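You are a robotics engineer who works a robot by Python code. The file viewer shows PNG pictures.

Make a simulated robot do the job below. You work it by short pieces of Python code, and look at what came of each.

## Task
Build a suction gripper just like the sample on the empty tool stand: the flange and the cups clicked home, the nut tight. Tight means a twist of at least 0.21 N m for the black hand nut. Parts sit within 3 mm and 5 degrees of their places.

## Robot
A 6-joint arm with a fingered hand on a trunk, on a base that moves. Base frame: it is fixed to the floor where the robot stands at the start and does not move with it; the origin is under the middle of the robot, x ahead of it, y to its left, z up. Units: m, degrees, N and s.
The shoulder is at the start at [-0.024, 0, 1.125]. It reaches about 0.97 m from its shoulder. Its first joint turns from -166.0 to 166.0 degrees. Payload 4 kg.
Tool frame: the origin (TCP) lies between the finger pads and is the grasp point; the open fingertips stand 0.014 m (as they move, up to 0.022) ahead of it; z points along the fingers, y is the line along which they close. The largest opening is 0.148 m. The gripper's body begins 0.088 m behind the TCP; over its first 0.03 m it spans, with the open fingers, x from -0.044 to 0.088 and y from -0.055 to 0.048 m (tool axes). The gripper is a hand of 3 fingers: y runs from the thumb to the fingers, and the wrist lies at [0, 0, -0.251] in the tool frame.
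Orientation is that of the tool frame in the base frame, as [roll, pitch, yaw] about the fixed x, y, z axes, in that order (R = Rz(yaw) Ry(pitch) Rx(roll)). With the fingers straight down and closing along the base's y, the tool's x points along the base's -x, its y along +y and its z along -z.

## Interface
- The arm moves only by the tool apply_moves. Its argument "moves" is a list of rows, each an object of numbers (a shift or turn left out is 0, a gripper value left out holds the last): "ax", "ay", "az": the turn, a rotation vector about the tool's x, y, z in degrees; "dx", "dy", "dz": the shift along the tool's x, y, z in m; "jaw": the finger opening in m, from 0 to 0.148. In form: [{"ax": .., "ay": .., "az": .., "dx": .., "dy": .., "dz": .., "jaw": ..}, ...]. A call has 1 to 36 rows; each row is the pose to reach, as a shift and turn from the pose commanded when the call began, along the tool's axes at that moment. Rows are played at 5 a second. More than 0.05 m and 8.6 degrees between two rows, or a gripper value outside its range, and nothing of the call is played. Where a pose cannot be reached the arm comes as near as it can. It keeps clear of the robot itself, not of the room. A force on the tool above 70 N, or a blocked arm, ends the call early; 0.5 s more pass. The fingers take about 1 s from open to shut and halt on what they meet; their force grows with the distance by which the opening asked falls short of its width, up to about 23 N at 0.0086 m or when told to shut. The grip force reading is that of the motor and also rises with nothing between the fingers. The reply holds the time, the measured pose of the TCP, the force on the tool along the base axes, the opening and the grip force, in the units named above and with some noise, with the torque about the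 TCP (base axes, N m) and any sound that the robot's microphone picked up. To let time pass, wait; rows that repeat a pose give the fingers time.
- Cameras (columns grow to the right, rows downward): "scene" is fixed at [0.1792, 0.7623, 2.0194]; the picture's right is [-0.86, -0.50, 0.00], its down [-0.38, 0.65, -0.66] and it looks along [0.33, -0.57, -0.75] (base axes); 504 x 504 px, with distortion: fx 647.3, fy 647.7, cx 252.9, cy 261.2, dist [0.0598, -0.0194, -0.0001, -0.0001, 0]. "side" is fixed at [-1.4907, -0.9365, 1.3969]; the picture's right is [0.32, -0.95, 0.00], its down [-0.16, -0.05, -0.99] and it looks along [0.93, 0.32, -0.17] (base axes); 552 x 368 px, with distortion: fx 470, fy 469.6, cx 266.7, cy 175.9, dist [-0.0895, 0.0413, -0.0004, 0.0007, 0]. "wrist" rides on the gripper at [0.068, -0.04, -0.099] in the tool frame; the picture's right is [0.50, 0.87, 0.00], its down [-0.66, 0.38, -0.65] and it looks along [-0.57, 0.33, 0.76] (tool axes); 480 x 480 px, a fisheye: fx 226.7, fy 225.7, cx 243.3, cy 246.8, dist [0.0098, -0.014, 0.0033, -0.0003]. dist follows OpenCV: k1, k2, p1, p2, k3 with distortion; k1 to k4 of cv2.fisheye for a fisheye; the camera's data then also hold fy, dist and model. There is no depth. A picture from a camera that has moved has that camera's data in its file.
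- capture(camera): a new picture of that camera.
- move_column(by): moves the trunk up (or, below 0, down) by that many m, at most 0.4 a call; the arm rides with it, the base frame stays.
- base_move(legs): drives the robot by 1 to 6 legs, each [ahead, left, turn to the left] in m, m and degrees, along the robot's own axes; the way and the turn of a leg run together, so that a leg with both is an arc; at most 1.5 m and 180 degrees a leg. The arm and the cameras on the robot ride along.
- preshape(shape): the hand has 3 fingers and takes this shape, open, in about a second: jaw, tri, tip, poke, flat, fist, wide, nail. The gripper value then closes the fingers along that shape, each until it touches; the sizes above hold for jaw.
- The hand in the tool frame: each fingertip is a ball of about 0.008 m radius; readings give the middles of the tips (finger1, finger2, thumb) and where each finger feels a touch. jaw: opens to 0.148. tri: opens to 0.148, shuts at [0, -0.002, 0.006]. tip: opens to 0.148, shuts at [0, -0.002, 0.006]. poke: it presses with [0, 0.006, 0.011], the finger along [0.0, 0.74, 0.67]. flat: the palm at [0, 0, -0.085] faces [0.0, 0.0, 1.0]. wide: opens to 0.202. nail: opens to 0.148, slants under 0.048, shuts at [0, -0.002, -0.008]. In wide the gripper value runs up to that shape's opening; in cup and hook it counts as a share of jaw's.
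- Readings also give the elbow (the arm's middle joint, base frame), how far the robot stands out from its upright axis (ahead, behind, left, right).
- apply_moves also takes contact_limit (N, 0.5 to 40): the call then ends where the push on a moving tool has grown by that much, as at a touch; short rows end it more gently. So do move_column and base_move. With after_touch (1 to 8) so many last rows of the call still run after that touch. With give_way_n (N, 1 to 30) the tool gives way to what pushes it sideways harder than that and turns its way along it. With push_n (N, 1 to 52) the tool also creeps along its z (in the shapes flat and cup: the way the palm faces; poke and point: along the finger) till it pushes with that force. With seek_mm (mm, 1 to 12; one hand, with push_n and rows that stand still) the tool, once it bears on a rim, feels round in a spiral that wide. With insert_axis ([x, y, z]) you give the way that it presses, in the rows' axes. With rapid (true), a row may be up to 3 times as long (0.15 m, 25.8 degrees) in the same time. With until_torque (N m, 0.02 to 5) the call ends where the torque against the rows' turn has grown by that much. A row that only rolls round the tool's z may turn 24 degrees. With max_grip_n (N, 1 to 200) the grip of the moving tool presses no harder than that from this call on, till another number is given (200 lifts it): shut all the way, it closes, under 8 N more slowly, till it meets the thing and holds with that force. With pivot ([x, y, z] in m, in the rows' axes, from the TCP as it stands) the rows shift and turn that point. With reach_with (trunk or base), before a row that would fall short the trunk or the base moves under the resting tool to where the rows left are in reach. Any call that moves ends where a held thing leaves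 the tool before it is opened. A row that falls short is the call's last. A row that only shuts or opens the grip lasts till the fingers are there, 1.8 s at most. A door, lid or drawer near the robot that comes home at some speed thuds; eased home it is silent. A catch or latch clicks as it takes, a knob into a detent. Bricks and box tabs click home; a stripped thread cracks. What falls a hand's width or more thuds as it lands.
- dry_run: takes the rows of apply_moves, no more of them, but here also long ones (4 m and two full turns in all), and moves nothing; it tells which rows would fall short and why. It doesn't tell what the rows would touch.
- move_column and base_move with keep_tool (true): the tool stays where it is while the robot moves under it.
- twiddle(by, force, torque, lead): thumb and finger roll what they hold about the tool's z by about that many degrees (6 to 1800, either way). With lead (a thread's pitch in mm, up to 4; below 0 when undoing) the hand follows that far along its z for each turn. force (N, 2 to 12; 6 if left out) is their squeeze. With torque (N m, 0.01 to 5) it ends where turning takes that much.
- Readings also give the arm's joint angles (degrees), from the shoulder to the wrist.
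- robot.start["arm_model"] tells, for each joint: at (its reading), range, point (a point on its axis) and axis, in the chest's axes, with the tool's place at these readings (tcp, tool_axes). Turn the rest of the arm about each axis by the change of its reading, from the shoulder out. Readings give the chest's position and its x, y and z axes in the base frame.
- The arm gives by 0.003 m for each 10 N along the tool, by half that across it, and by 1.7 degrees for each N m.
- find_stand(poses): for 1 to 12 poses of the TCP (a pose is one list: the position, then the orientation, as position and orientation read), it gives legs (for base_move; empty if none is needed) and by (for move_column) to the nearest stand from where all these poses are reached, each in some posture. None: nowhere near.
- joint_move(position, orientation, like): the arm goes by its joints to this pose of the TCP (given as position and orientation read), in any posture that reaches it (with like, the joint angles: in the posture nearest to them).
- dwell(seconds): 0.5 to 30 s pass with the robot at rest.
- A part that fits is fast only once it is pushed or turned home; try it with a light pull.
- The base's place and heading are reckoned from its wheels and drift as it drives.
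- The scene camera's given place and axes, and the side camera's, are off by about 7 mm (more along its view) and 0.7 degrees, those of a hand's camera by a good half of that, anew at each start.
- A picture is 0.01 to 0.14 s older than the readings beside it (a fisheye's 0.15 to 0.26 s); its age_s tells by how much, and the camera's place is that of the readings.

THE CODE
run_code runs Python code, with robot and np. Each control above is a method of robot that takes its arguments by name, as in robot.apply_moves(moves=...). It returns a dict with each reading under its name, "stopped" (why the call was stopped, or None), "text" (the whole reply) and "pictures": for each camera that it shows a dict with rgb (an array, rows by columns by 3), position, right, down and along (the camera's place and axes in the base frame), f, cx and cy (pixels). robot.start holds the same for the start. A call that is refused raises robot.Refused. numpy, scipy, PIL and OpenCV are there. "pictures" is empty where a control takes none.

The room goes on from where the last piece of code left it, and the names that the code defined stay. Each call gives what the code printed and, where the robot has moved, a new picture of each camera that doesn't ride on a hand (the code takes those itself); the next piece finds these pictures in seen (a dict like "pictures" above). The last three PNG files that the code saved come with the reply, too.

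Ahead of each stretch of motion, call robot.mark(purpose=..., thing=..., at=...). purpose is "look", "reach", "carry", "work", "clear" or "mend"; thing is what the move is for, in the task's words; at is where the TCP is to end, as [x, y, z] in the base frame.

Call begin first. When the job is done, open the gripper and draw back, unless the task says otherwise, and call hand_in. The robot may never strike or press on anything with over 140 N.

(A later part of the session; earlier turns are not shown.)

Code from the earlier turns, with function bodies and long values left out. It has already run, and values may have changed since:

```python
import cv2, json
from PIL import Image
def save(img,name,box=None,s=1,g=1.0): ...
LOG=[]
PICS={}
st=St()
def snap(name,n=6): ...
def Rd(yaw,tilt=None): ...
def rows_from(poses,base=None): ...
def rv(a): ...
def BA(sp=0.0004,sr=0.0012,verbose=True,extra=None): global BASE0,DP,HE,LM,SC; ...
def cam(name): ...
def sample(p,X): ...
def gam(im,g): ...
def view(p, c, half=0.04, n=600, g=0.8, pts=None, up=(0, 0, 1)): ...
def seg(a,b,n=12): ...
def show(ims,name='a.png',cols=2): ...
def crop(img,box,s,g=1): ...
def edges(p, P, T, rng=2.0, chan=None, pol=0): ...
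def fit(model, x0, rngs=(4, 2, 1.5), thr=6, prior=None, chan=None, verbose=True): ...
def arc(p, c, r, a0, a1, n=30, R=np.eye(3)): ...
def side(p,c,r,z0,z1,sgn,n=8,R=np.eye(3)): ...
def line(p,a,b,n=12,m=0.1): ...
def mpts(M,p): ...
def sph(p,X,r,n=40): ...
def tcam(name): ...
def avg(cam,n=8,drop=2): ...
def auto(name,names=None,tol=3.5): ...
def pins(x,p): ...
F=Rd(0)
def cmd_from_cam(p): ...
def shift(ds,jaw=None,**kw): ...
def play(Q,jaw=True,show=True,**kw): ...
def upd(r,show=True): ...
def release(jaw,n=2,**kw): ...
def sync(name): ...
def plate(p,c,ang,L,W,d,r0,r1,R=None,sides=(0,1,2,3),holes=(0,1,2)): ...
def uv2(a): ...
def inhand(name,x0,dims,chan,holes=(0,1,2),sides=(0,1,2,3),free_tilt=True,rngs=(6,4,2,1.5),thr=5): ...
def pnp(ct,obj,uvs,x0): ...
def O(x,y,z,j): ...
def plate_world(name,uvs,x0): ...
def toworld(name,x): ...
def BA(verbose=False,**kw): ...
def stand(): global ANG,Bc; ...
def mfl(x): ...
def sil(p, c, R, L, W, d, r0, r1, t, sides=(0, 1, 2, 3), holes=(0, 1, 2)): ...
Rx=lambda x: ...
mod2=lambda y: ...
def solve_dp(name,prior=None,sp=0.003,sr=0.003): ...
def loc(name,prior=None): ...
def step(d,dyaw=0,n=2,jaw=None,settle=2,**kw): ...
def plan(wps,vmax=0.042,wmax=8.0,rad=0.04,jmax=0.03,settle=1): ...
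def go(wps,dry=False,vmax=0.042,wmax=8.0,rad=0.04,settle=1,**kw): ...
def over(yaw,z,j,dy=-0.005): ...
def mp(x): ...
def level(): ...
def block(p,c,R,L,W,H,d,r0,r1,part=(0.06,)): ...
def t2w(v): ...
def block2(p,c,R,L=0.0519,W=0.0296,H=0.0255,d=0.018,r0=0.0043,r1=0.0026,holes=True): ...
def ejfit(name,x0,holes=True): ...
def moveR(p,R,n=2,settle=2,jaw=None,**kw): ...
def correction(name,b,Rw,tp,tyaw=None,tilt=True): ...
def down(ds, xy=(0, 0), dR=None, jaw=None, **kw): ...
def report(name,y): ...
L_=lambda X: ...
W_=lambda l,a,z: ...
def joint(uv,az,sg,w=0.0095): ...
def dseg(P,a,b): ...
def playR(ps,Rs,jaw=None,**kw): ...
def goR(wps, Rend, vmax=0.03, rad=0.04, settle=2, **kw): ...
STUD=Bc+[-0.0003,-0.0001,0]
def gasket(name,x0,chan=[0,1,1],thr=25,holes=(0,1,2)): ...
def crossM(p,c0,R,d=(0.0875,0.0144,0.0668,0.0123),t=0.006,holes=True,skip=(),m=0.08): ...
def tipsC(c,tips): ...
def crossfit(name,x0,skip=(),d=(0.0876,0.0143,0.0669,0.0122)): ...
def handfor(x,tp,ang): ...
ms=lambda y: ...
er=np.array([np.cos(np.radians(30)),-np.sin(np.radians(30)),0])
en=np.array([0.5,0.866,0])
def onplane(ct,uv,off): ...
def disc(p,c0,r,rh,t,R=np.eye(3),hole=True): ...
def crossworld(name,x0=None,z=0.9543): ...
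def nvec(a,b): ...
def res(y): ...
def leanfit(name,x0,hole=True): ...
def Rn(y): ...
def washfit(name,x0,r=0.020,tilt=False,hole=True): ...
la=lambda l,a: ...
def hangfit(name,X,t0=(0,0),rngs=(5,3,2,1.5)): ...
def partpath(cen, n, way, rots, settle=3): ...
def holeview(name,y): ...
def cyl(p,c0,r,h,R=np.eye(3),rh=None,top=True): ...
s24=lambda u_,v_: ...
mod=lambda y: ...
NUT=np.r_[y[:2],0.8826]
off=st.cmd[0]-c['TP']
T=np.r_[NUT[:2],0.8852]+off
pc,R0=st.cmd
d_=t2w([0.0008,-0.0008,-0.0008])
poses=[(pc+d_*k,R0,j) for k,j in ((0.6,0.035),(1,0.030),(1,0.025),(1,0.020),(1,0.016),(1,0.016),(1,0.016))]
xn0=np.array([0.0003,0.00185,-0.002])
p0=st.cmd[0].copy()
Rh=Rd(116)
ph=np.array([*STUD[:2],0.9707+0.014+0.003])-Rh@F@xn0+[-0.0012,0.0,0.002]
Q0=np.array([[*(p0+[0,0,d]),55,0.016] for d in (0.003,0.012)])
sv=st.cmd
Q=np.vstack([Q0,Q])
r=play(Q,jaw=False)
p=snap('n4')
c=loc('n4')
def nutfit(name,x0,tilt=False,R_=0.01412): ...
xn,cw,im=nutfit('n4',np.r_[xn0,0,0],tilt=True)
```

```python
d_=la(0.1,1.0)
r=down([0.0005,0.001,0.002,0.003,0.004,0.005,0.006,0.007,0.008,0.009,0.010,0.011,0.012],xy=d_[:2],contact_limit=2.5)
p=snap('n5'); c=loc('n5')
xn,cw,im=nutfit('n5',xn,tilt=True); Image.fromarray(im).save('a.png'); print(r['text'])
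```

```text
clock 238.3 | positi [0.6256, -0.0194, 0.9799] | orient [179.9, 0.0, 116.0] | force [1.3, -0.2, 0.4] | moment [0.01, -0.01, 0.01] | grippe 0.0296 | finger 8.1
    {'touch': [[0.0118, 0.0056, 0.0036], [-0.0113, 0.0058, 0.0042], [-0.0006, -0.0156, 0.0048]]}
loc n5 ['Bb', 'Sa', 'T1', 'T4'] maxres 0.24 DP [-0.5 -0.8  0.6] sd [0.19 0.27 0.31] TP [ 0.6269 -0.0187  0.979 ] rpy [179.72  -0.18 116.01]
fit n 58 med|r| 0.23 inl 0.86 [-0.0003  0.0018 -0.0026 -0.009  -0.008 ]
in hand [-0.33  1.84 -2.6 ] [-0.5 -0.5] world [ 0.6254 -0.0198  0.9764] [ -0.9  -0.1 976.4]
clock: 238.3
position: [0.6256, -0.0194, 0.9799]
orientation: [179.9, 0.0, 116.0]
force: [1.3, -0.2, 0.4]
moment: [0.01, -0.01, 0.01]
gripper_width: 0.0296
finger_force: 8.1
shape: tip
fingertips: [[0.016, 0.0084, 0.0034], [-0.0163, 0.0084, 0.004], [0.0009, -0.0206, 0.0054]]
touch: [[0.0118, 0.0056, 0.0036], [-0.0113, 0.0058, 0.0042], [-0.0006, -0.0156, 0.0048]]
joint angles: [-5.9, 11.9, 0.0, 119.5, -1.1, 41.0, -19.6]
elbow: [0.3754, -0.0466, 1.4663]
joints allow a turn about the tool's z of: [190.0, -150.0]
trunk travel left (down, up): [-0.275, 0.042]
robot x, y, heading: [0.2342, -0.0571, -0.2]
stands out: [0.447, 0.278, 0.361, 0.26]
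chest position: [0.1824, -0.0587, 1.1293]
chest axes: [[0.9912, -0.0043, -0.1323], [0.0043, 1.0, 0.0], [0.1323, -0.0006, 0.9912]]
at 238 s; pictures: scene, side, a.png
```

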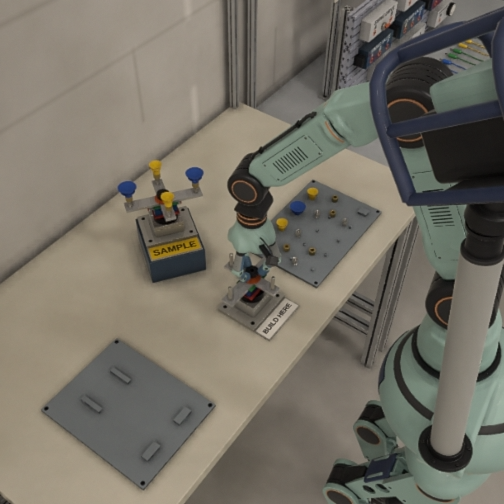

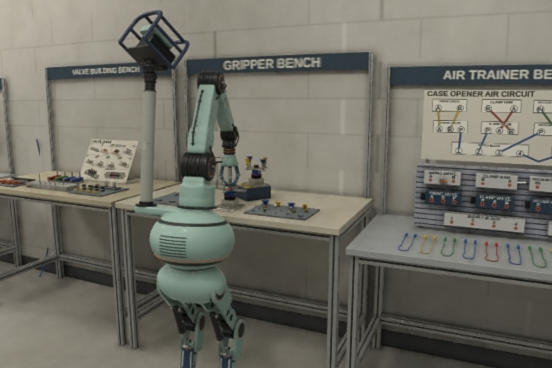

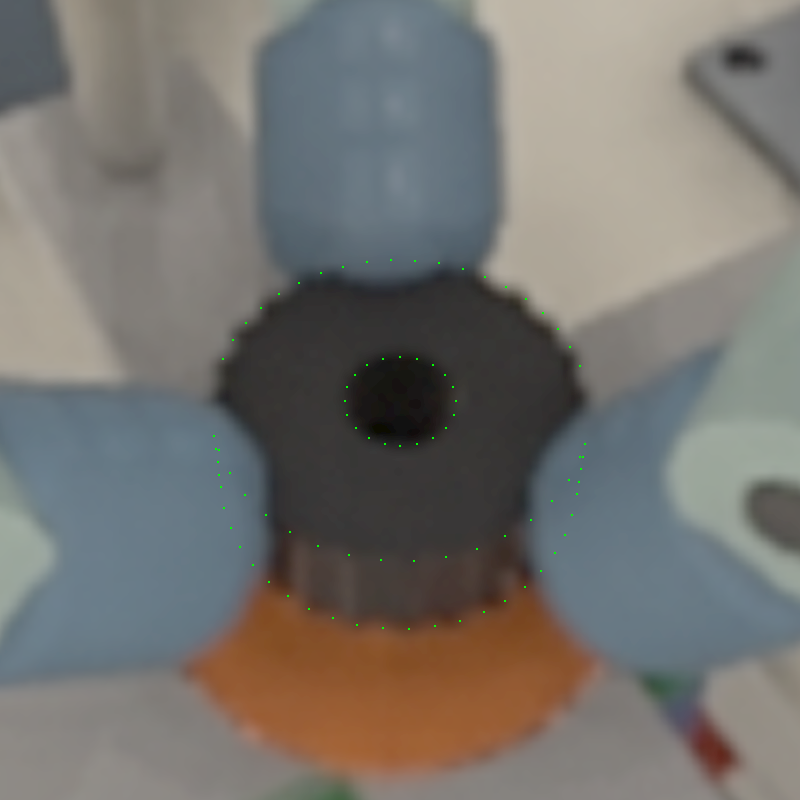

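```python
d_=la(0.5,0.0)
r=down([0.0007,0.0014,0.0021,0.0028,0.0035,0.0042,0.0049,0.0056,0.0063,0.007],xy=d_[:2],contact_limit=2.5)
p=snap('n6'); c=loc('n6')
xn,cw,im=nutfit('n6',xn,tilt=True); Image.fromarray(im).save('a.png'); print(r['text'])
```

```text
clock 239.8 | positi [0.6269, -0.0193, 0.9773] | orient [179.9, 0.0, 116.0] | force [0.5, -0.3, 0.6] | moment [0.0, -0.01, -0.06] | grippe 0.029 | finger 7.6
    {'touch': [[0.0118, 0.0071, 0.0043], [-0.0114, 0.0058, 0.0052], [0.0006, -0.0146, 0.0055]]}
   STOP: stopped in row 5: the force on the tool changed by as much as was asked; the commanded pose now lies on the row's line, as far along as the tool got
loc n6 ['Bb', 'Sa', 'T1', 'T4'] maxres 0.30 DP [ 0.3 -0.6  0.6] sd [0.18 0.27 0.32] TP [ 0.6273 -0.0187  0.9768] rpy [179.69  -0.16 116.  ]
fit n 49 med|r| 0.3 inl 0.82 [-0.0001  0.0018 -0.0024 -0.022   0.001 ]
in hand [-0.12  1.84 -2.37] [-1.3  0.1] world [ 0.6257 -0.0196  0.9745] [ -0.7   0.1 974.5]
clock: 239.8
position: [0.6269, -0.0193, 0.9773]
orientation: [179.9, 0.0, 116.0]
force: [0.5, -0.3, 0.6]
moment: [0.0, -0.01, -0.06]
gripper_width: 0.029
finger_force: 7.6
shape: tip
fingertips: [[0.016, 0.0084, 0.0034], [-0.0161, 0.0085, 0.0054], [0.0009, -0.0206, 0.0054]]
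touch: [[0.0118, 0.0071, 0.0043], [-0.0114, 0.0058, 0.0052], [0.0006, -0.0146, 0.0055]]
joint angles: [-5.9, 12.1, 0.0, 119.5, -1.1, 40.8, -19.6]
elbow: [0.3731, -0.0467, 1.4625]
joints allow a turn about the tool's z of: [190.0, -150.0]
trunk travel left (down, up): [-0.275, 0.042]
robot x, y, heading: [0.2342, -0.0571, -0.2]
stands out: [0.447, 0.278, 0.361, 0.26]
chest position: [0.1823, -0.0588, 1.1293]
chest axes: [[0.9912, -0.0042, -0.1322], [0.0043, 1.0, 0.0], [0.1322, -0.0006, 0.9912]]
stopped in row 5: the force on the tool changed by as much as was asked; the commanded pose now lies on the row's line, as far along as the tool got
at 240 s; pictures: scene, side, a.png
```

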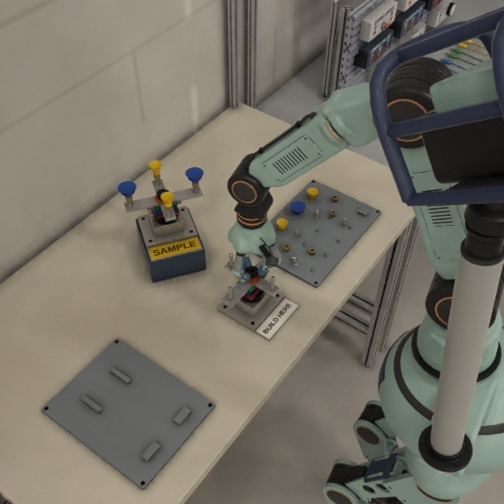

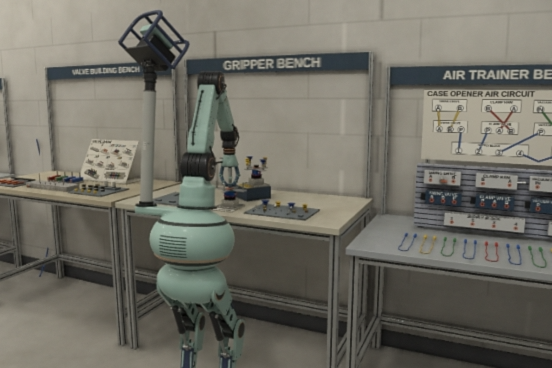

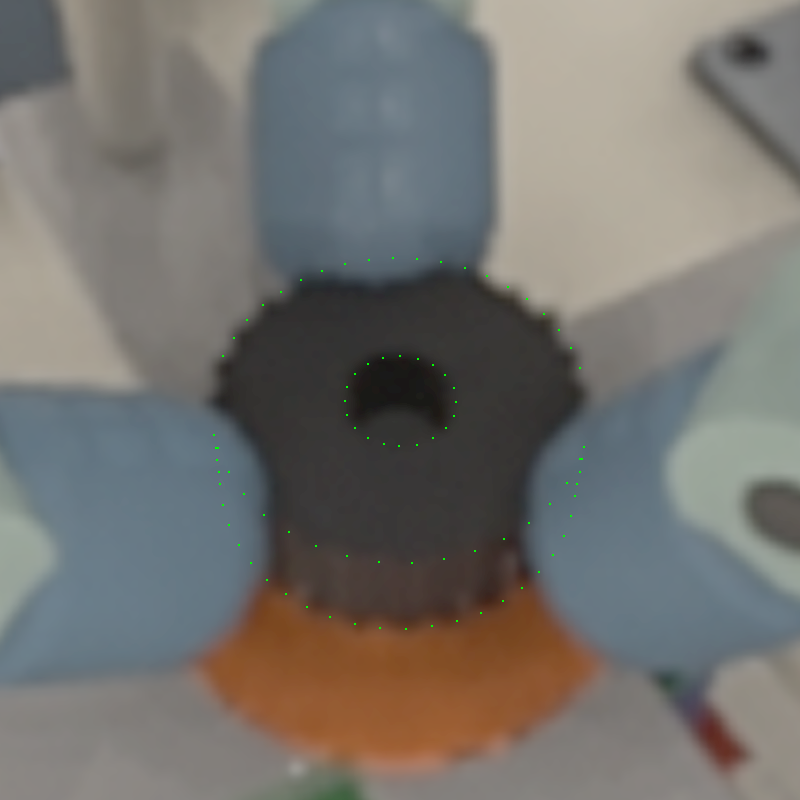

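```python
robot.mark(purpose='work',thing='black hand nut',at=[0.627,-0.019,0.973])
r=upd(robot.twiddle(by=360,lead=1.25,force=6,torque=0.1)); print(r['text'])
p=snap('n7'); c=loc('n7')
xn,cw,im=nutfit('n7',xn,tilt=False); Image.fromarray(im).save('a.png')
```

```text
clock 267.3 | positi [0.6255, -0.0194, 0.9766] | orient [179.7, 0.6, 116.0] | force [0.4, 0.1, 0.4] | moment [-0.02, 0.0, 0.02] | grippe 0.0389 | finger 0.0
    {'mean force': [-0.11, 0.0, 0.11], 'fingers rolled': 360.0, 'strokes': 4}
clock: 267.3
position: [0.6255, -0.0194, 0.9766]
orientation: [179.7, 0.6, 116.0]
force: [0.4, 0.1, 0.4]
mean force: [-0.11, 0.0, 0.11]
moment: [-0.02, 0.0, 0.02]
gripper_width: 0.0389
finger_force: 0.0
shape: tip
fingertips: [[0.024, 0.014, 0.0059], [-0.0236, 0.0143, 0.006], [-0.0002, -0.0278, 0.0066]]
joint angles: [-6.2, 11.9, 0.0, 120.2, -2.1, 40.0, -18.5]
elbow: [0.3717, -0.0475, 1.4674]
trunk travel left (down, up): [-0.275, 0.042]
robot x, y, heading: [0.2342, -0.0571, -0.2]
stands out: [0.45, 0.278, 0.361, 0.26]
chest position: [0.1823, -0.0587, 1.1293]
chest axes: [[0.9912, -0.0043, -0.1322], [0.0043, 1.0, 0.0], [0.1322, -0.0006, 0.9912]]
fingers rolled: 360.0
strokes: 4
loc n7 ['Bb', 'Sa', 'T1', 'T4'] maxres 0.30 DP [ 0.2 -1.  -0.6] sd [0.18 0.26 0.31] TP [ 0.6258 -0.0191  0.9757] rpy [179.57   0.57 116.02]
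fit n 70 med|r| 0.31 inl 0.67 [-0.0003  0.0001 -0.0027 -0.     -0.    ]
in hand [-0.3   0.12 -2.7 ] [-0. -0.] world [ 0.6258 -0.0195  0.9729] [ -0.6   0.3 972.9]
at 267 s; pictures: scene, side, a.png
```

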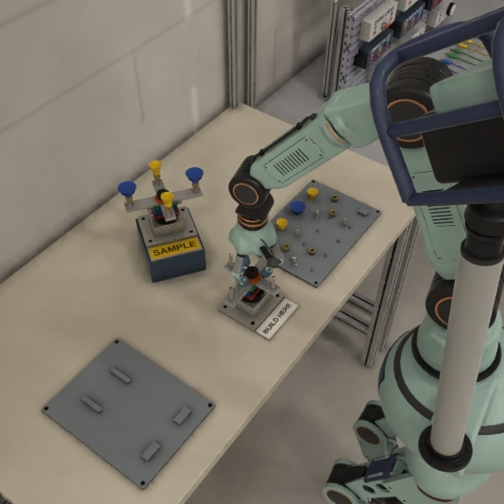

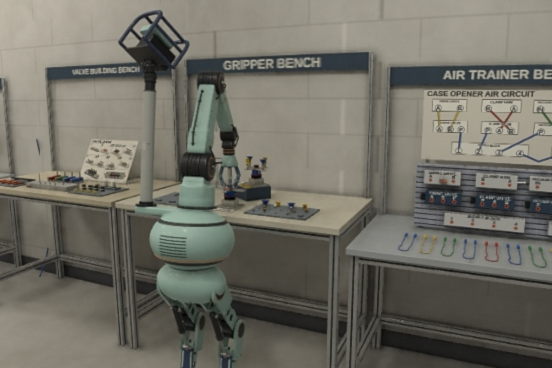

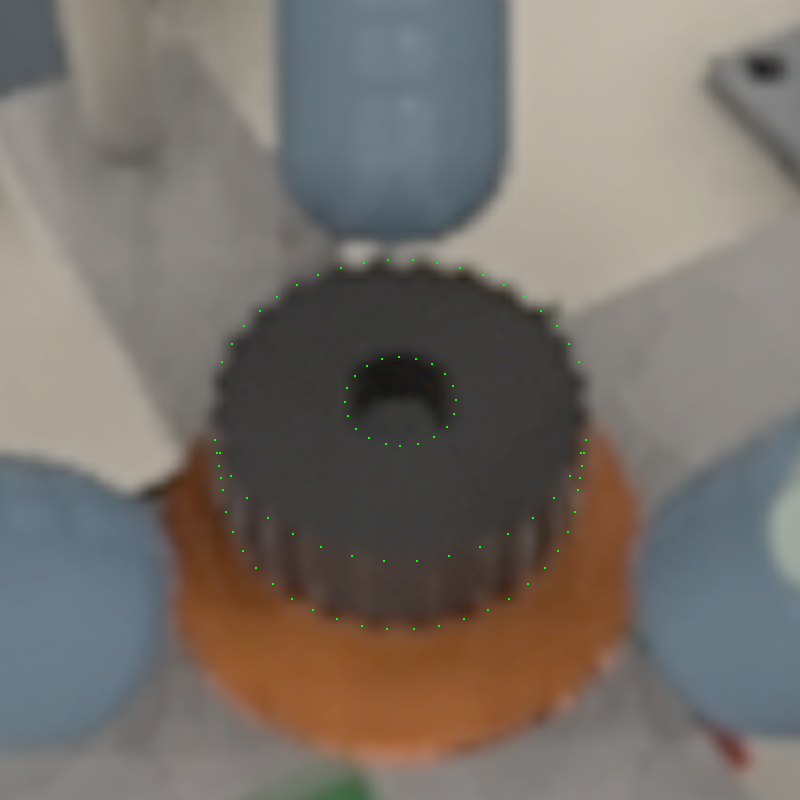

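```python
r=upd(robot.twiddle(by=1440,lead=1.25,force=6,torque=0.1)); print(r['text'])
p=snap('n8'); c=loc('n8')
xn,cw,im=nutfit('n8',xn,tilt=False); Image.fromarray(im).save('a.png')
```

```text
clock 327.5 | positi [0.626, -0.0202, 0.971] | orient [179.8, -0.5, -54.1] | force [0.0, -0.5, -0.3] | moment [-0.03, 0.0, 0.05] | grippe 0.0303 | finger 0.0
    {'mean force': [0.1, -0.14, 0.25], 'fingers rolled': 1070.0, 'strokes': 7}
clock: 327.5
position: [0.626, -0.0202, 0.971]
orientation: [179.8, -0.5, -54.1]
force: [0.0, -0.5, -0.3]
mean force: [0.1, -0.14, 0.25]
moment: [-0.03, 0.0, 0.05]
gripper_width: 0.0303
finger_force: 0.0
shape: tip
fingertips: [[0.0212, 0.012, 0.0062], [-0.019, 0.0122, 0.0064], [0.0001, -0.0244, 0.0061]]
joint angles: [-6.2, 12.6, 0.0, 120.2, -2.1, 39.5, 151.6]
elbow: [0.3758, -0.048, 1.463]
trunk travel left (down, up): [-0.275, 0.042]
robot x, y, heading: [0.2342, -0.0571, -0.2]
stands out: [0.49, 0.278, 0.361, 0.26]
chest position: [0.1823, -0.0587, 1.1293]
chest axes: [[0.9912, -0.0043, -0.1322], [0.0043, 1.0, 0.0], [0.1322, -0.0006, 0.9912]]
fingers rolled: 1070.0
strokes: 7
loc n8 ['Bc', 'Bd'] maxres 0.01 DP [1.1 2.2 0.4] sd [0.32 0.33 0.42] TP [ 0.6257 -0.0189  0.9711] rpy [179.82  -0.52 -54.19]
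fit n 61 med|r| 0.21 inl 0.79 [-0.0003  0.0001 -0.0001  0.      0.    ]
in hand [-0.3   0.14 -0.09] [0. 0.] world [ 0.6257 -0.0186  0.971 ] [  0.3   0.  971. ]
at 328 s; pictures: scene, side, a.png
```

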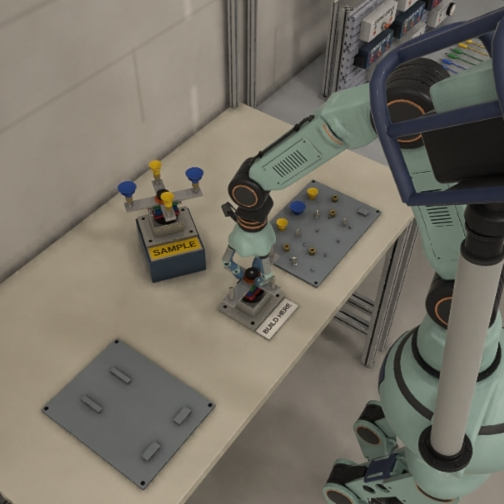

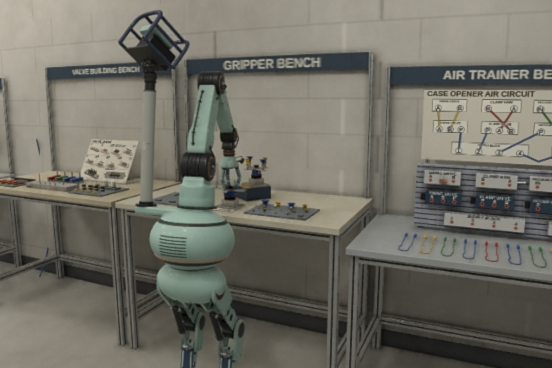

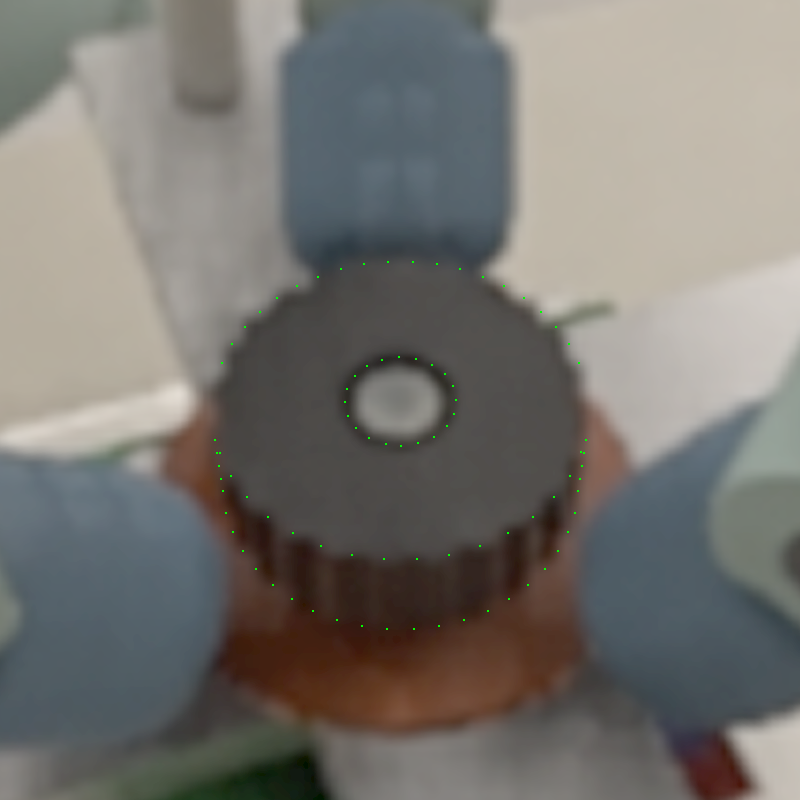

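```python
print(robot.start['arm_model'])
ims=[]
for n in ('n8','n6'):
    ct=tcam(n)
    rr,zz=np.meshgrid(np.linspace(0,0.08,800),np.linspace(0.06,-0.02,800))
    X=rr[...,None]*er+zz[...,None]*np.array([0,0,1.])+0.008*en
    im=gam(sample(ct,X),0.7).copy()
    for k in range(0,800,100): cv2.line(im,(k,0),(k,799),(0,255,255),1); cv2.line(im,(0,k),(799,k),(0,255,255),1)
    cv2.rectangle(im,(515,int((0.06-0.023)*1e4)),(585,799),(255,0,255),1); ims.append(im)
show(ims); save(PICS['n8']['rgb'],'b.png',s=2,g=0.8)
```

```text
{'at': [36.17, -2.66, 0.0, 121.61, 5.47, 55.02, -129.07], 'range': [[-164.0, 164.0], [-84.0, 118.0], [0.0, 0.0], [2.0, 147.0], [-164.0, 164.0], [-115.0, 115.0], [-172.0, 172.0]], 'point': [[0.03, 0.0, -0.1675], [0.03, 0.0, 0.0], [0.0258, 0.0031, 0.1122], [0.0466, -0.0122, 0.3758], [0.1396, -0.0801, 0.3555], [0.3056, -0.2015, 0.2417], [0.3149, -0.2015, 0.1724]], 'axis': [[0.0, 0.0, -1.0], [0.5902, 0.8073, 0.0], [0.0, 0.0, 0.0], [0.5902, 0.8073, 0.0], [0.7064, -0.5164, -0.484], [0.6247, 0.7764, 0.0834], [0.1323, 0.0, -0.9912]], 'slides': [False, False, False, False, False, False, False], 'tcp': [0.3388, -0.2015, -0.0067], 'tool_axes': [[-0.9912, 0.0, -0.1323], [0.0, 1.0, 0.0], [0.1323, 0.0, -0.9912]]}
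at 328 s; pictures: a.png, b.png
```

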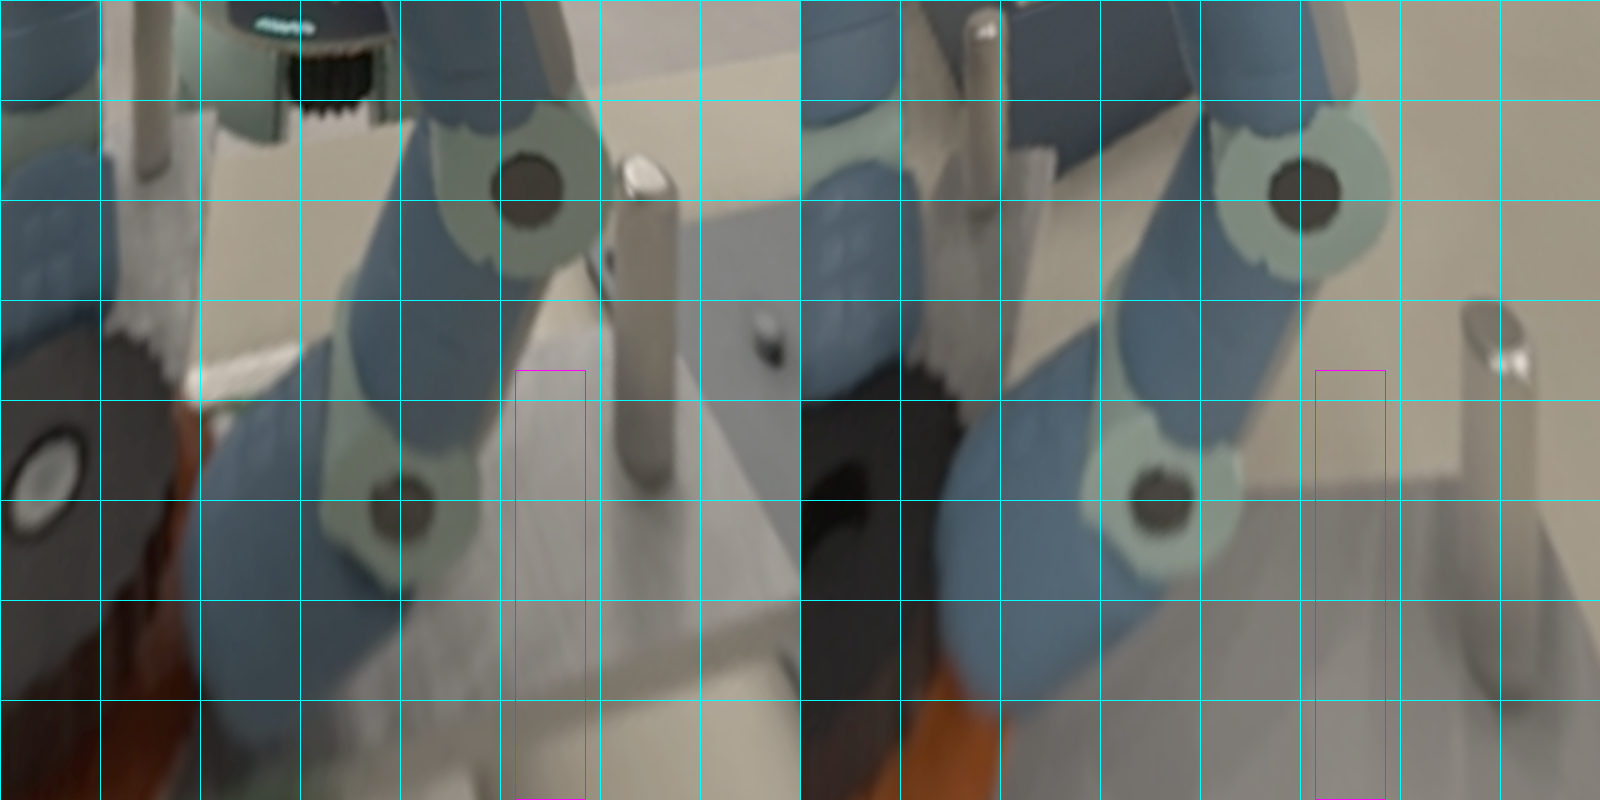

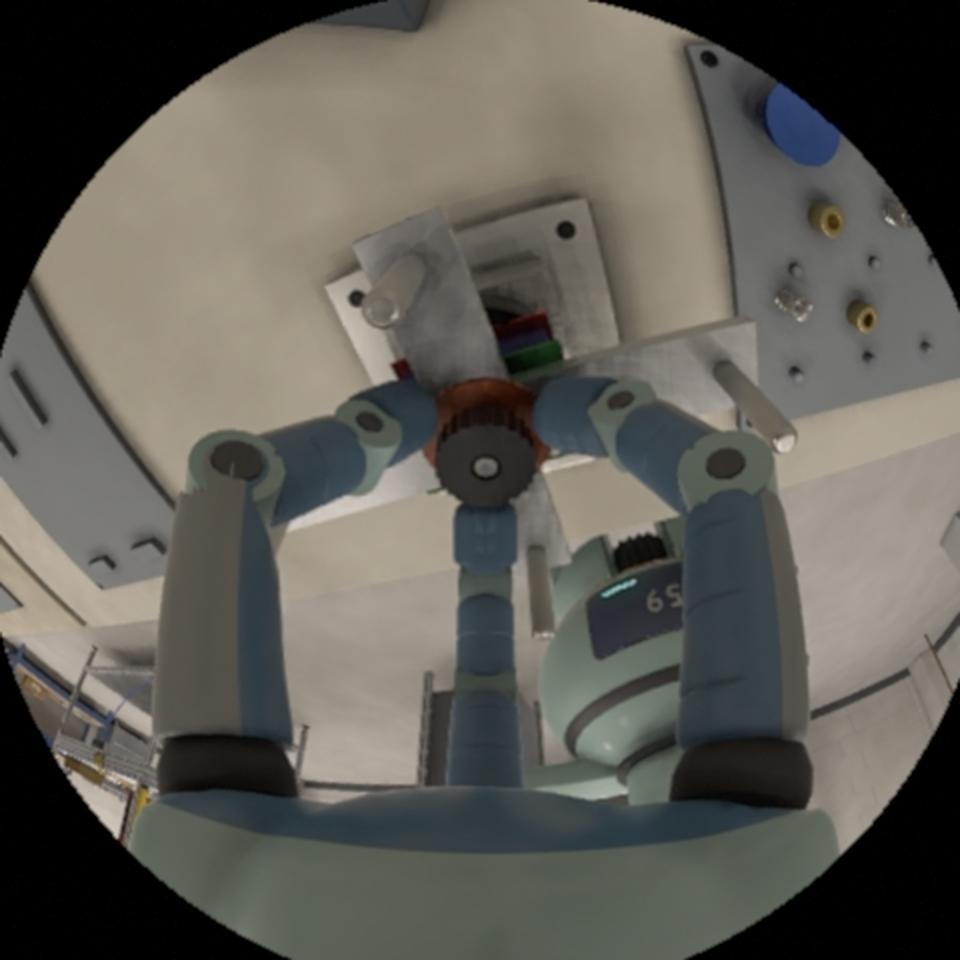

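```python
robot.mark(purpose='work',thing='black hand nut',at=[0.6257,-0.0189,0.973])
# rows relative to the present commanded pose: pure roll about the tool's z, slightly raised
rows=[dict(az=-a_,dz=-z_) for a_,z_ in ((2,0.002),(10,0.0045),(28,0.005),(50,0.005),(72,0.005),(94,0.005),(116,0.005),(138,0.005),(156,0.005),(168,0.0045),(174,0.003),(175,0.002),(175,0.002))]
print(robot.dry_run(moves=rows)['text'])
r=upd(robot.apply_moves(moves=rows))
p=snap('n9'); c=loc('n9')
xn,cw,im=nutfit('n9',[0,0,-0.002,0,0]); Image.fromarray(im).save('a.png')
```

```text
every row is in reach
fingertips at the last pose, as now bent (base frame): [[0.625, 0.005, 0.967], [0.646, -0.031, 0.968], [0.605, -0.032, 0.968]]
clock 330.2 | positi [0.6263, -0.019, 0.9731] | orient [179.7, 0.5, 120.8] | force [-0.1, -0.2, 0.2] | moment [-0.04, 0.0, 0.0] | grippe 0.0303 | finger 0.0
loc n9 ['Bb', 'Sa', 'T1', 'T4'] maxres 0.29 DP [-0.8 -0.4  2.2] sd [0.18 0.29 0.33] TP [ 0.6261 -0.0188  0.9738] rpy [179.53   0.43 120.26]
fit n 51 med|r| 0.25 inl 0.75 [-0.0002  0.0007 -0.0041  0.      0.    ]
in hand [-0.23  0.65 -4.11] [0. 0.] world [ 0.6257 -0.0193  0.9697] [ -0.4   0.1 969.7]
at 330 s; pictures: scene, side, a.png
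```

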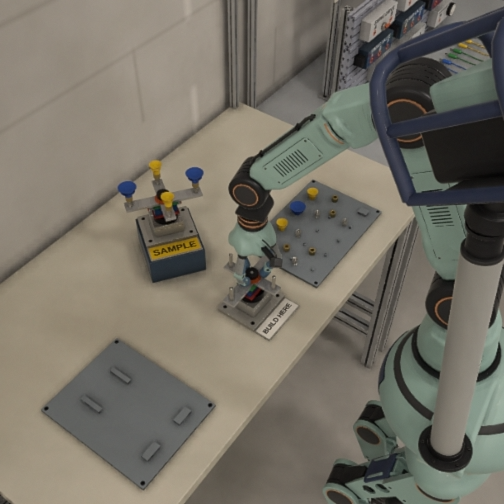

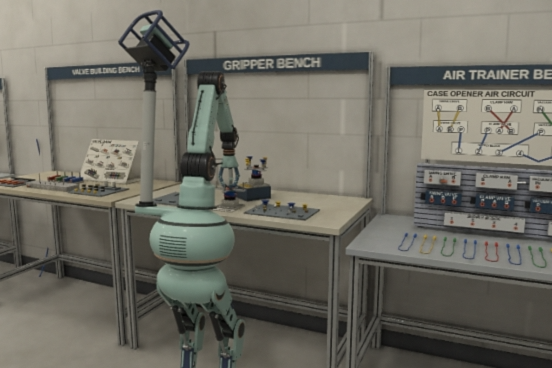

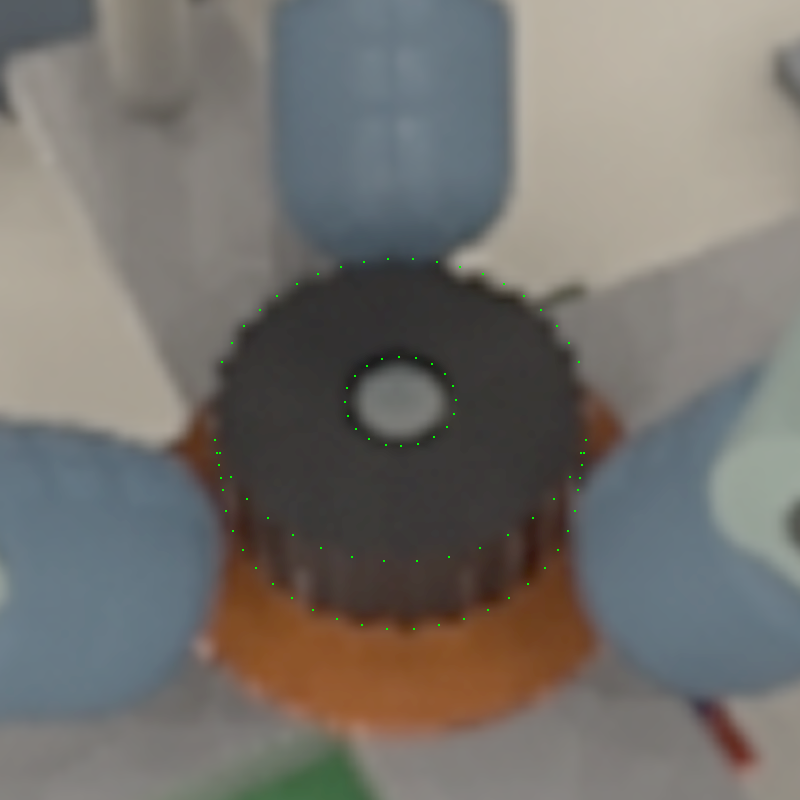

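```python
r=upd(robot.apply_moves(moves=[dict(dz=0.0015,jaw=0.026),dict(dz=0.002,jaw=0.018),dict(dz=0.002,jaw=0.0),dict(dz=0.002,jaw=0.0)],max_grip_n=200)); print(r['fingertips'])
p=snap('n10')
rows=[dict(az=3.0*(k+1),dz=0.00125*3.0*(k+1)/360) for k in range(36)]
r=upd(robot.apply_moves(moves=rows,until_torque=0.27)); print(r['text'])
p=snap('n11'); c=loc('n11')
show([view(tcam(n),[0,0,-0.002],0.03,700,0.55) for n in ('n10','n11')])
```

```text
clock 331.5 | positi [0.6259, -0.0203, 0.9713] | orient [179.8, 0.5, 120.6] | force [1.1, 0.2, -0.3] | moment [0.01, 0.02, 0.0] | grippe 0.0273 | finger 23.3
    {'mean force': [0.76, -0.31, -0.14], 'touch': [[0.0119, 0.0064, 0.0038], [-0.0123, 0.0062, 0.0043], [0.0001, -0.0154, 0.005]]}
[[0.0149, 0.0102, 0.0041], [-0.0145, 0.0098, 0.0055], [0.0007, -0.0202, 0.0049]]
clock 339.9 | positi [0.6257, -0.0204, 0.9713] | orient [179.5, -0.3, 12.9] | force [0.5, -0.5, 0.1] | moment [0.0, 0.0, 0.2] | grippe 0.0275 | finger 23.1
    {'touch': [[0.0109, 0.0075, 0.0049], [-0.0109, 0.0066, 0.0039], [-0.0002, -0.0141, 0.0042]]}
clock: 339.9
position: [0.6257, -0.0204, 0.9713]
orientation: [179.5, -0.3, 12.9]
force: [0.5, -0.5, 0.1]
moment: [0.0, 0.0, 0.2]
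gripper_width: 0.0275
finger_force: 23.1
shape: tip
fingertips: [[0.0149, 0.0102, 0.0041], [-0.0162, 0.0102, 0.0034], [0.0001, -0.0189, 0.0037]]
touch: [[0.0109, 0.0075, 0.0049], [-0.0109, 0.0066, 0.0039], [-0.0002, -0.0141, 0.0042]]
joint angles: [-6.1, 12.5, 0.0, 120.4, -2.0, 39.2, 84.4]
elbow: [0.3757, -0.047, 1.4633]
joints allow a turn about the tool's z of: [80.0, -250.0]
trunk travel left (down, up): [-0.275, 0.042]
robot x, y, heading: [0.2342, -0.0571, -0.2]
stands out: [0.471, 0.278, 0.361, 0.26]
chest position: [0.1823, -0.0588, 1.1293]
chest axes: [[0.9912, -0.0042, -0.1322], [0.0043, 1.0, 0.0], [0.1322, -0.0006, 0.9912]]
loc n11 ['Bc', 'T1'] maxres 0.06 DP [-0.4  1.4  0.2] sd [0.32 0.3  0.6 ] TP [ 0.6256 -0.0195  0.9698] rpy [179.48  -0.26  13.52]
at 340 s; pictures: scene, side, a.png
```

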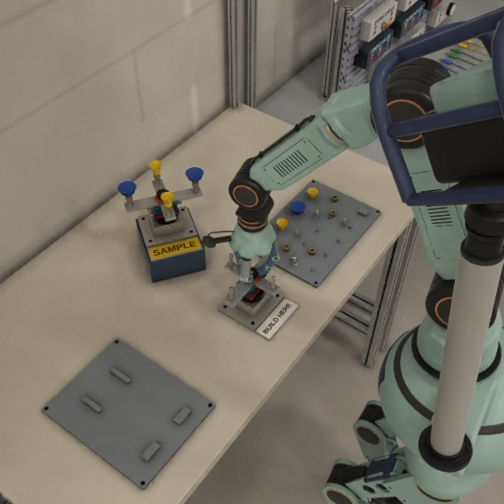

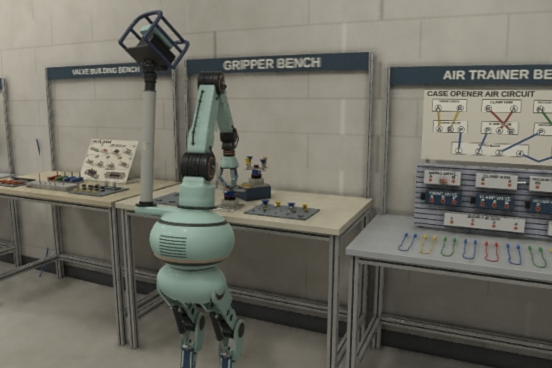

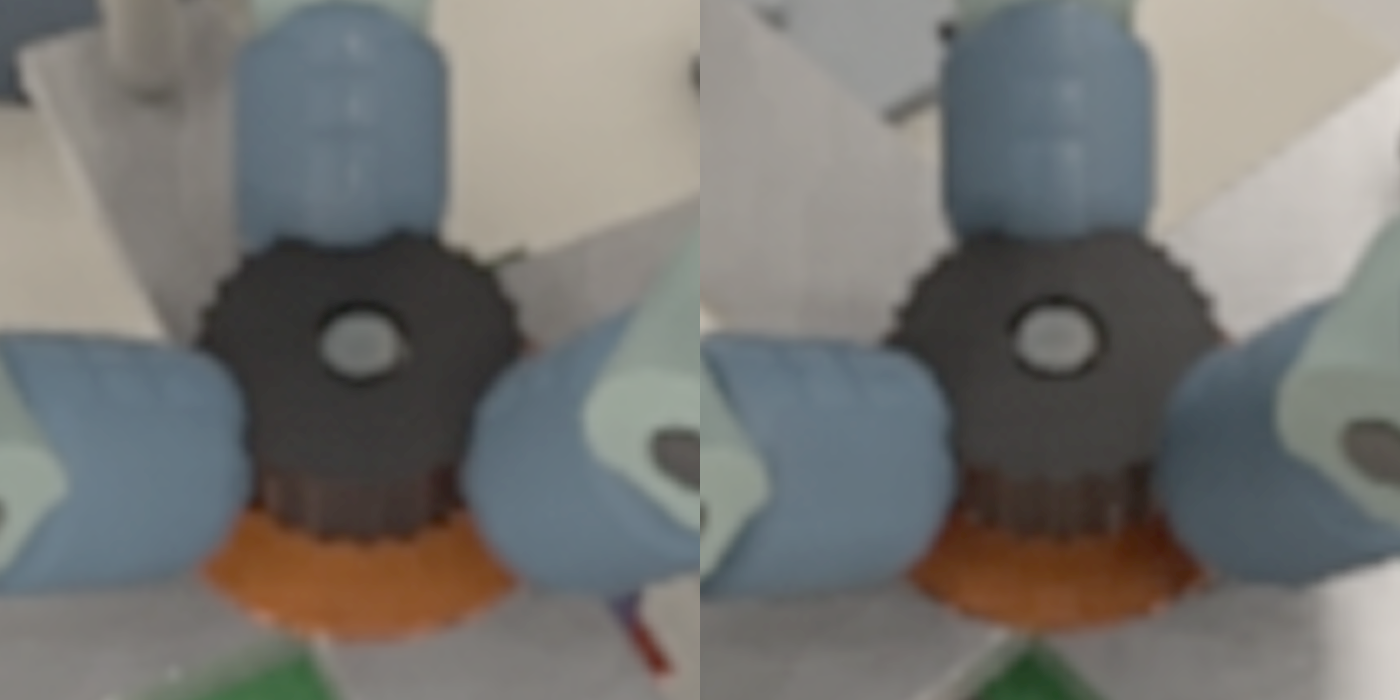

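```python
def wrench(n=20):
    R_=[robot.capture(camera='wrist') for i in range(n)]
    if 'moment' not in R_[0]: print(R_[0].keys()); return
    M=np.array([q['moment'] for q in R_]); Fo=np.array([q['force'] for q in R_]); print('moment',M.mean(0).round(3),'+-',M.std(0).round(3),'force',Fo.mean(0).round(2),'+-',Fo.std(0).round(2),'clock',R_[-1]['clock']); return M.mean(0),Fo.mean(0)
wrench()
print([ (e['clock'],e['moment'][2]) for e in LOG[-12:]])
```

```text
dict_keys(['stopped', 'text', 'taken', 'pictures'])
[(225.8, 0.02), (226.7, -0.04), (229.2, 0.01), (231.6, 0.01), (235.3, -0.01), (238.3, 0.01), (239.8, -0.06), (267.3, 0.02), (327.5, 0.05), (330.2, 0.0), (331.5, 0.0), (339.9, 0.2)]
at 340 s; pictures: none, as the robot has not moved
```

```python
rows=[dict(az=2.0*(k+1)) for k in range(20)]
r=upd(robot.apply_moves(moves=rows,until_torque=0.08)); print(r['text'])
p=snap('n12'); c=loc('n12')
show([view(tcam(n),[0,0,-0.002],0.02,800,0.5) for n in ('n11','n12')])
```

```text
clock 344.0 | positi [0.6257, -0.0205, 0.9713] | orient [179.5, -0.4, -7.0] | force [0.0, -0.3, -0.9] | moment [-0.01, -0.02, 0.3] | grippe 0.0274 | finger 23.1
    {'touch': [[0.0109, 0.0069, 0.0043], [-0.0122, 0.0058, 0.0053], [0.0003, -0.0142, 0.0043]]}
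   STOP: stopped in row 11: the torque grew by the amount asked; the commanded pose is now the measured one
clock: 344.0
position: [0.6257, -0.0205, 0.9713]
orientation: [179.5, -0.4, -7.0]
force: [0.0, -0.3, -0.9]
moment: [-0.01, -0.02, 0.3]
gripper_width: 0.0274
finger_force: 23.1
shape: tip
fingertips: [[0.0159, 0.009, 0.0034], [-0.0157, 0.0093, 0.005], [0.0001, -0.0189, 0.0037]]
touch: [[0.0109, 0.0069, 0.0043], [-0.0122, 0.0058, 0.0053], [0.0003, -0.0142, 0.0043]]
joint angles: [-6.1, 12.6, 0.0, 120.2, -2.1, 39.5, 104.5]
elbow: [0.3778, -0.0452, 1.4638]
joints allow a turn about the tool's z of: [60.0, -270.0]
trunk travel left (down, up): [-0.275, 0.042]
robot x, y, heading: [0.2342, -0.0571, -0.2]
stands out: [0.487, 0.278, 0.361, 0.26]
chest position: [0.1824, -0.0588, 1.1293]
chest axes: [[0.9912, -0.0042, -0.1323], [0.0043, 1.0, 0.0001], [0.1323, -0.0006, 0.9912]]
stopped in row 11: the torque grew by the amount asked; the commanded pose is now the measured one
loc n12 ['Bc', 'T1', 'T4'] maxres 0.12 DP [-0.4  0.5 -0.1] sd [0.22 0.33 0.43] TP [ 0.6252 -0.0196  0.9696] rpy [179.53  -0.33  -7.1 ]
at 344 s; pictures: scene, side, a.png
```

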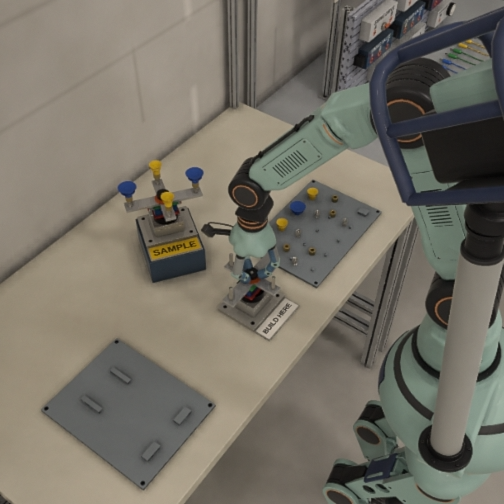

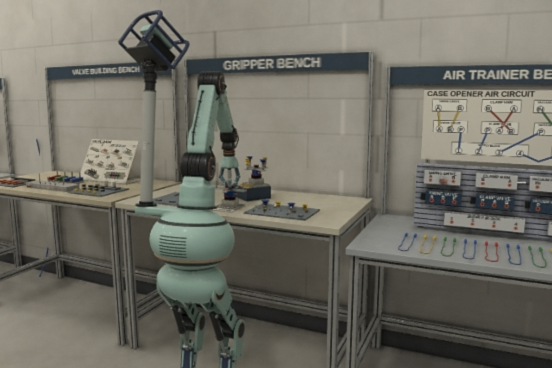

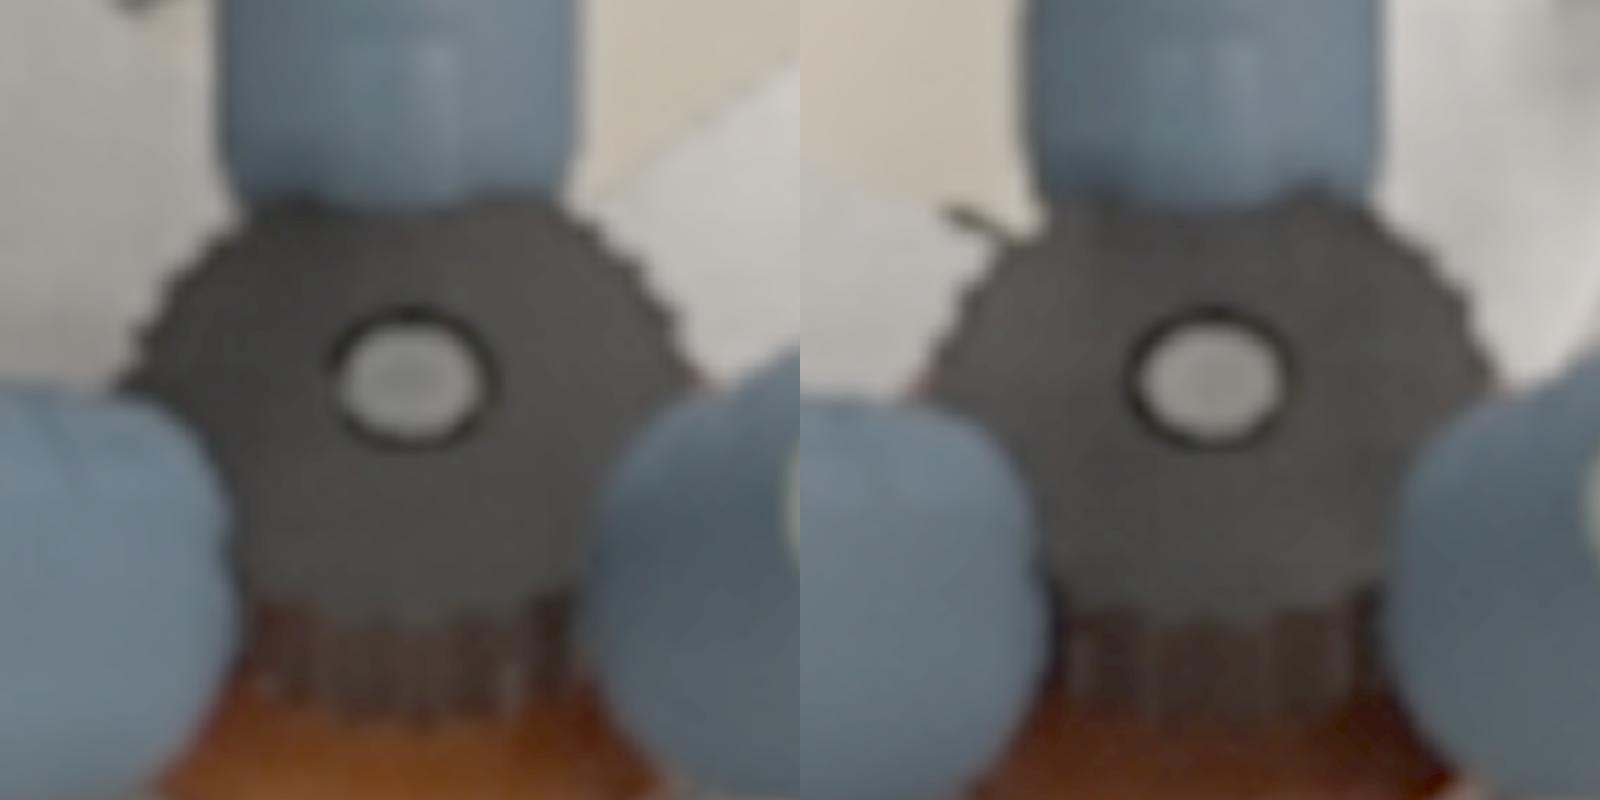

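```python
r=upd(robot.dwell(seconds=0.5))
```

```text
clock 344.5 | positi [0.6257, -0.0205, 0.9713] | orient [179.5, -0.4, -7.0] | force [-0.7, -1.7, 0.1] | moment [0.0, 0.03, 0.26] | grippe 0.0274 | finger 22.7
    {'mean force': [0.83, -0.75, 0.44], 'touch': [[0.0107, 0.0065, 0.004], [-0.012, 0.0052, 0.0053], [-0.0002, -0.0136, 0.0034]]}
at 345 s; pictures: scene, side
```

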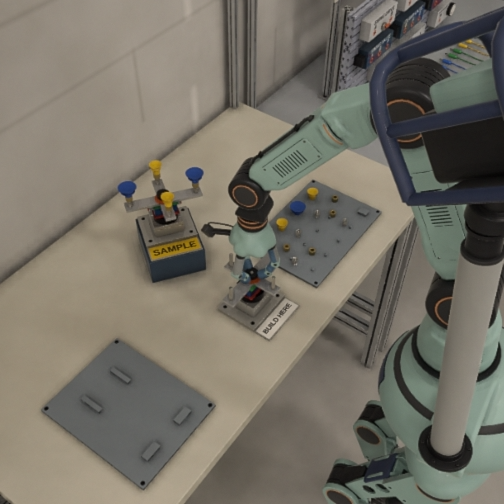

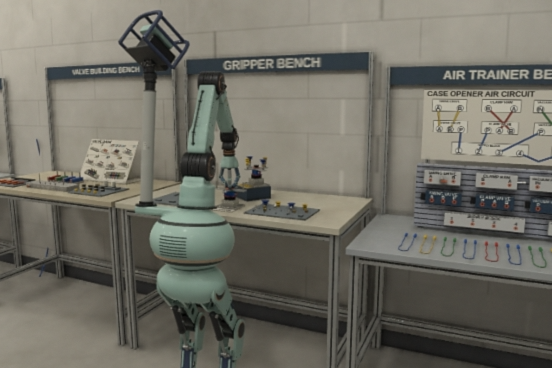

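```python
p=snap('n13'); c=loc('n13'); save(p['rgb'],'b.png',s=2,g=0.8)
ZC=0.9543
def postM(cc,xy,r,zt,top=True):
    M=[side(cc,xy,r,ZC+0.004,zt-0.003,s_,10) for s_ in (1,-1)]
    if top: M.append(arc(cc,[xy[0],xy[1],zt-0.0004],r-0.0004,110,250,12))
    return M
def postsxy(y): 
    U=uv2(np.degrees(y[2])); V=uv2(np.degrees(y[2])-90); C=np.r_[y[:2],0]
    return {'L':C+y[3]*U,'R':C-y[3]*U,'F':C+y[4]*V,'N':C-y[4]*V}
vis={'n4':'LFN','n9':'LFN','n8':'RFN','n13':'LF','a5':'LFN','c9':'LRFN','a16':'LRN'}
for n,ks in vis.items():
    cc=cam(n)
    mod=lambda y:sum([postM(cc,postsxy(y)[k][:2],y[5],y[6]) for k in ks],[])
    y=fit(mod,[0.6254,-0.0188,np.radians(83.3),0.0747,0.0548,0.0035,0.994],rngs=(3,2,1.5),thr=4,verbose=False,prior=lambda y:(y[:2]-[0.6254,-0.0188])/0.0003)
    print(n,(y[:2]*1e3).round(2),np.degrees(y[2]).round(2),(y[3:]*1e3).round(2))
    if n=='n9': im=view(cc,[*STUD[:2],0.97],0.095,1100,0.7,mpts(mod(y),cc))
Image.fromarray(im).save('a.png')
```

```text
loc n13 ['Bc', 'T1', 'T4'] maxres 0.13 DP [-0.5  0.5 -0.1] sd [0.23 0.33 0.43] TP [ 0.6252 -0.0195  0.9696] rpy [179.55  -0.37  -7.01]
n4 [625.39 -18.81] 83.68 [ 75.18  55.12   4.03 992.7 ]
code15:33: RuntimeWarning: invalid value encountered in arccos
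  c=np.array([c[0],c[1],0.]) if len(c)==2 else np.array(c,float); v=R.T@(p['position']-c); D=np.hypot(v[0],v[1]); b=np.arctan2(v[1],v[0])+sgn*np.arccos(min(1,r/D))
n9 [625.31 -19.32] 85.72 [ 75.2   55.09   4.06 992.39]
n8 [625.33 -19.11] 84.98 [ 75.77  55.7    3.84 991.19]
n13 [625.4 -18.8] 84.03 [ 74.31  55.23   3.87 992.24]
a5 [625.48 -18.69] 83.59 [ 75.34  55.26   4.02 992.24]
c9 [625.41 -18.78] 83.44 [ 75.59  55.43   3.99 992.3 ]
a16 [625.65 -18.71] 83.17 [ 75.11  54.96   3.95 992.99]
at 345 s; pictures: b.png, a.png
```

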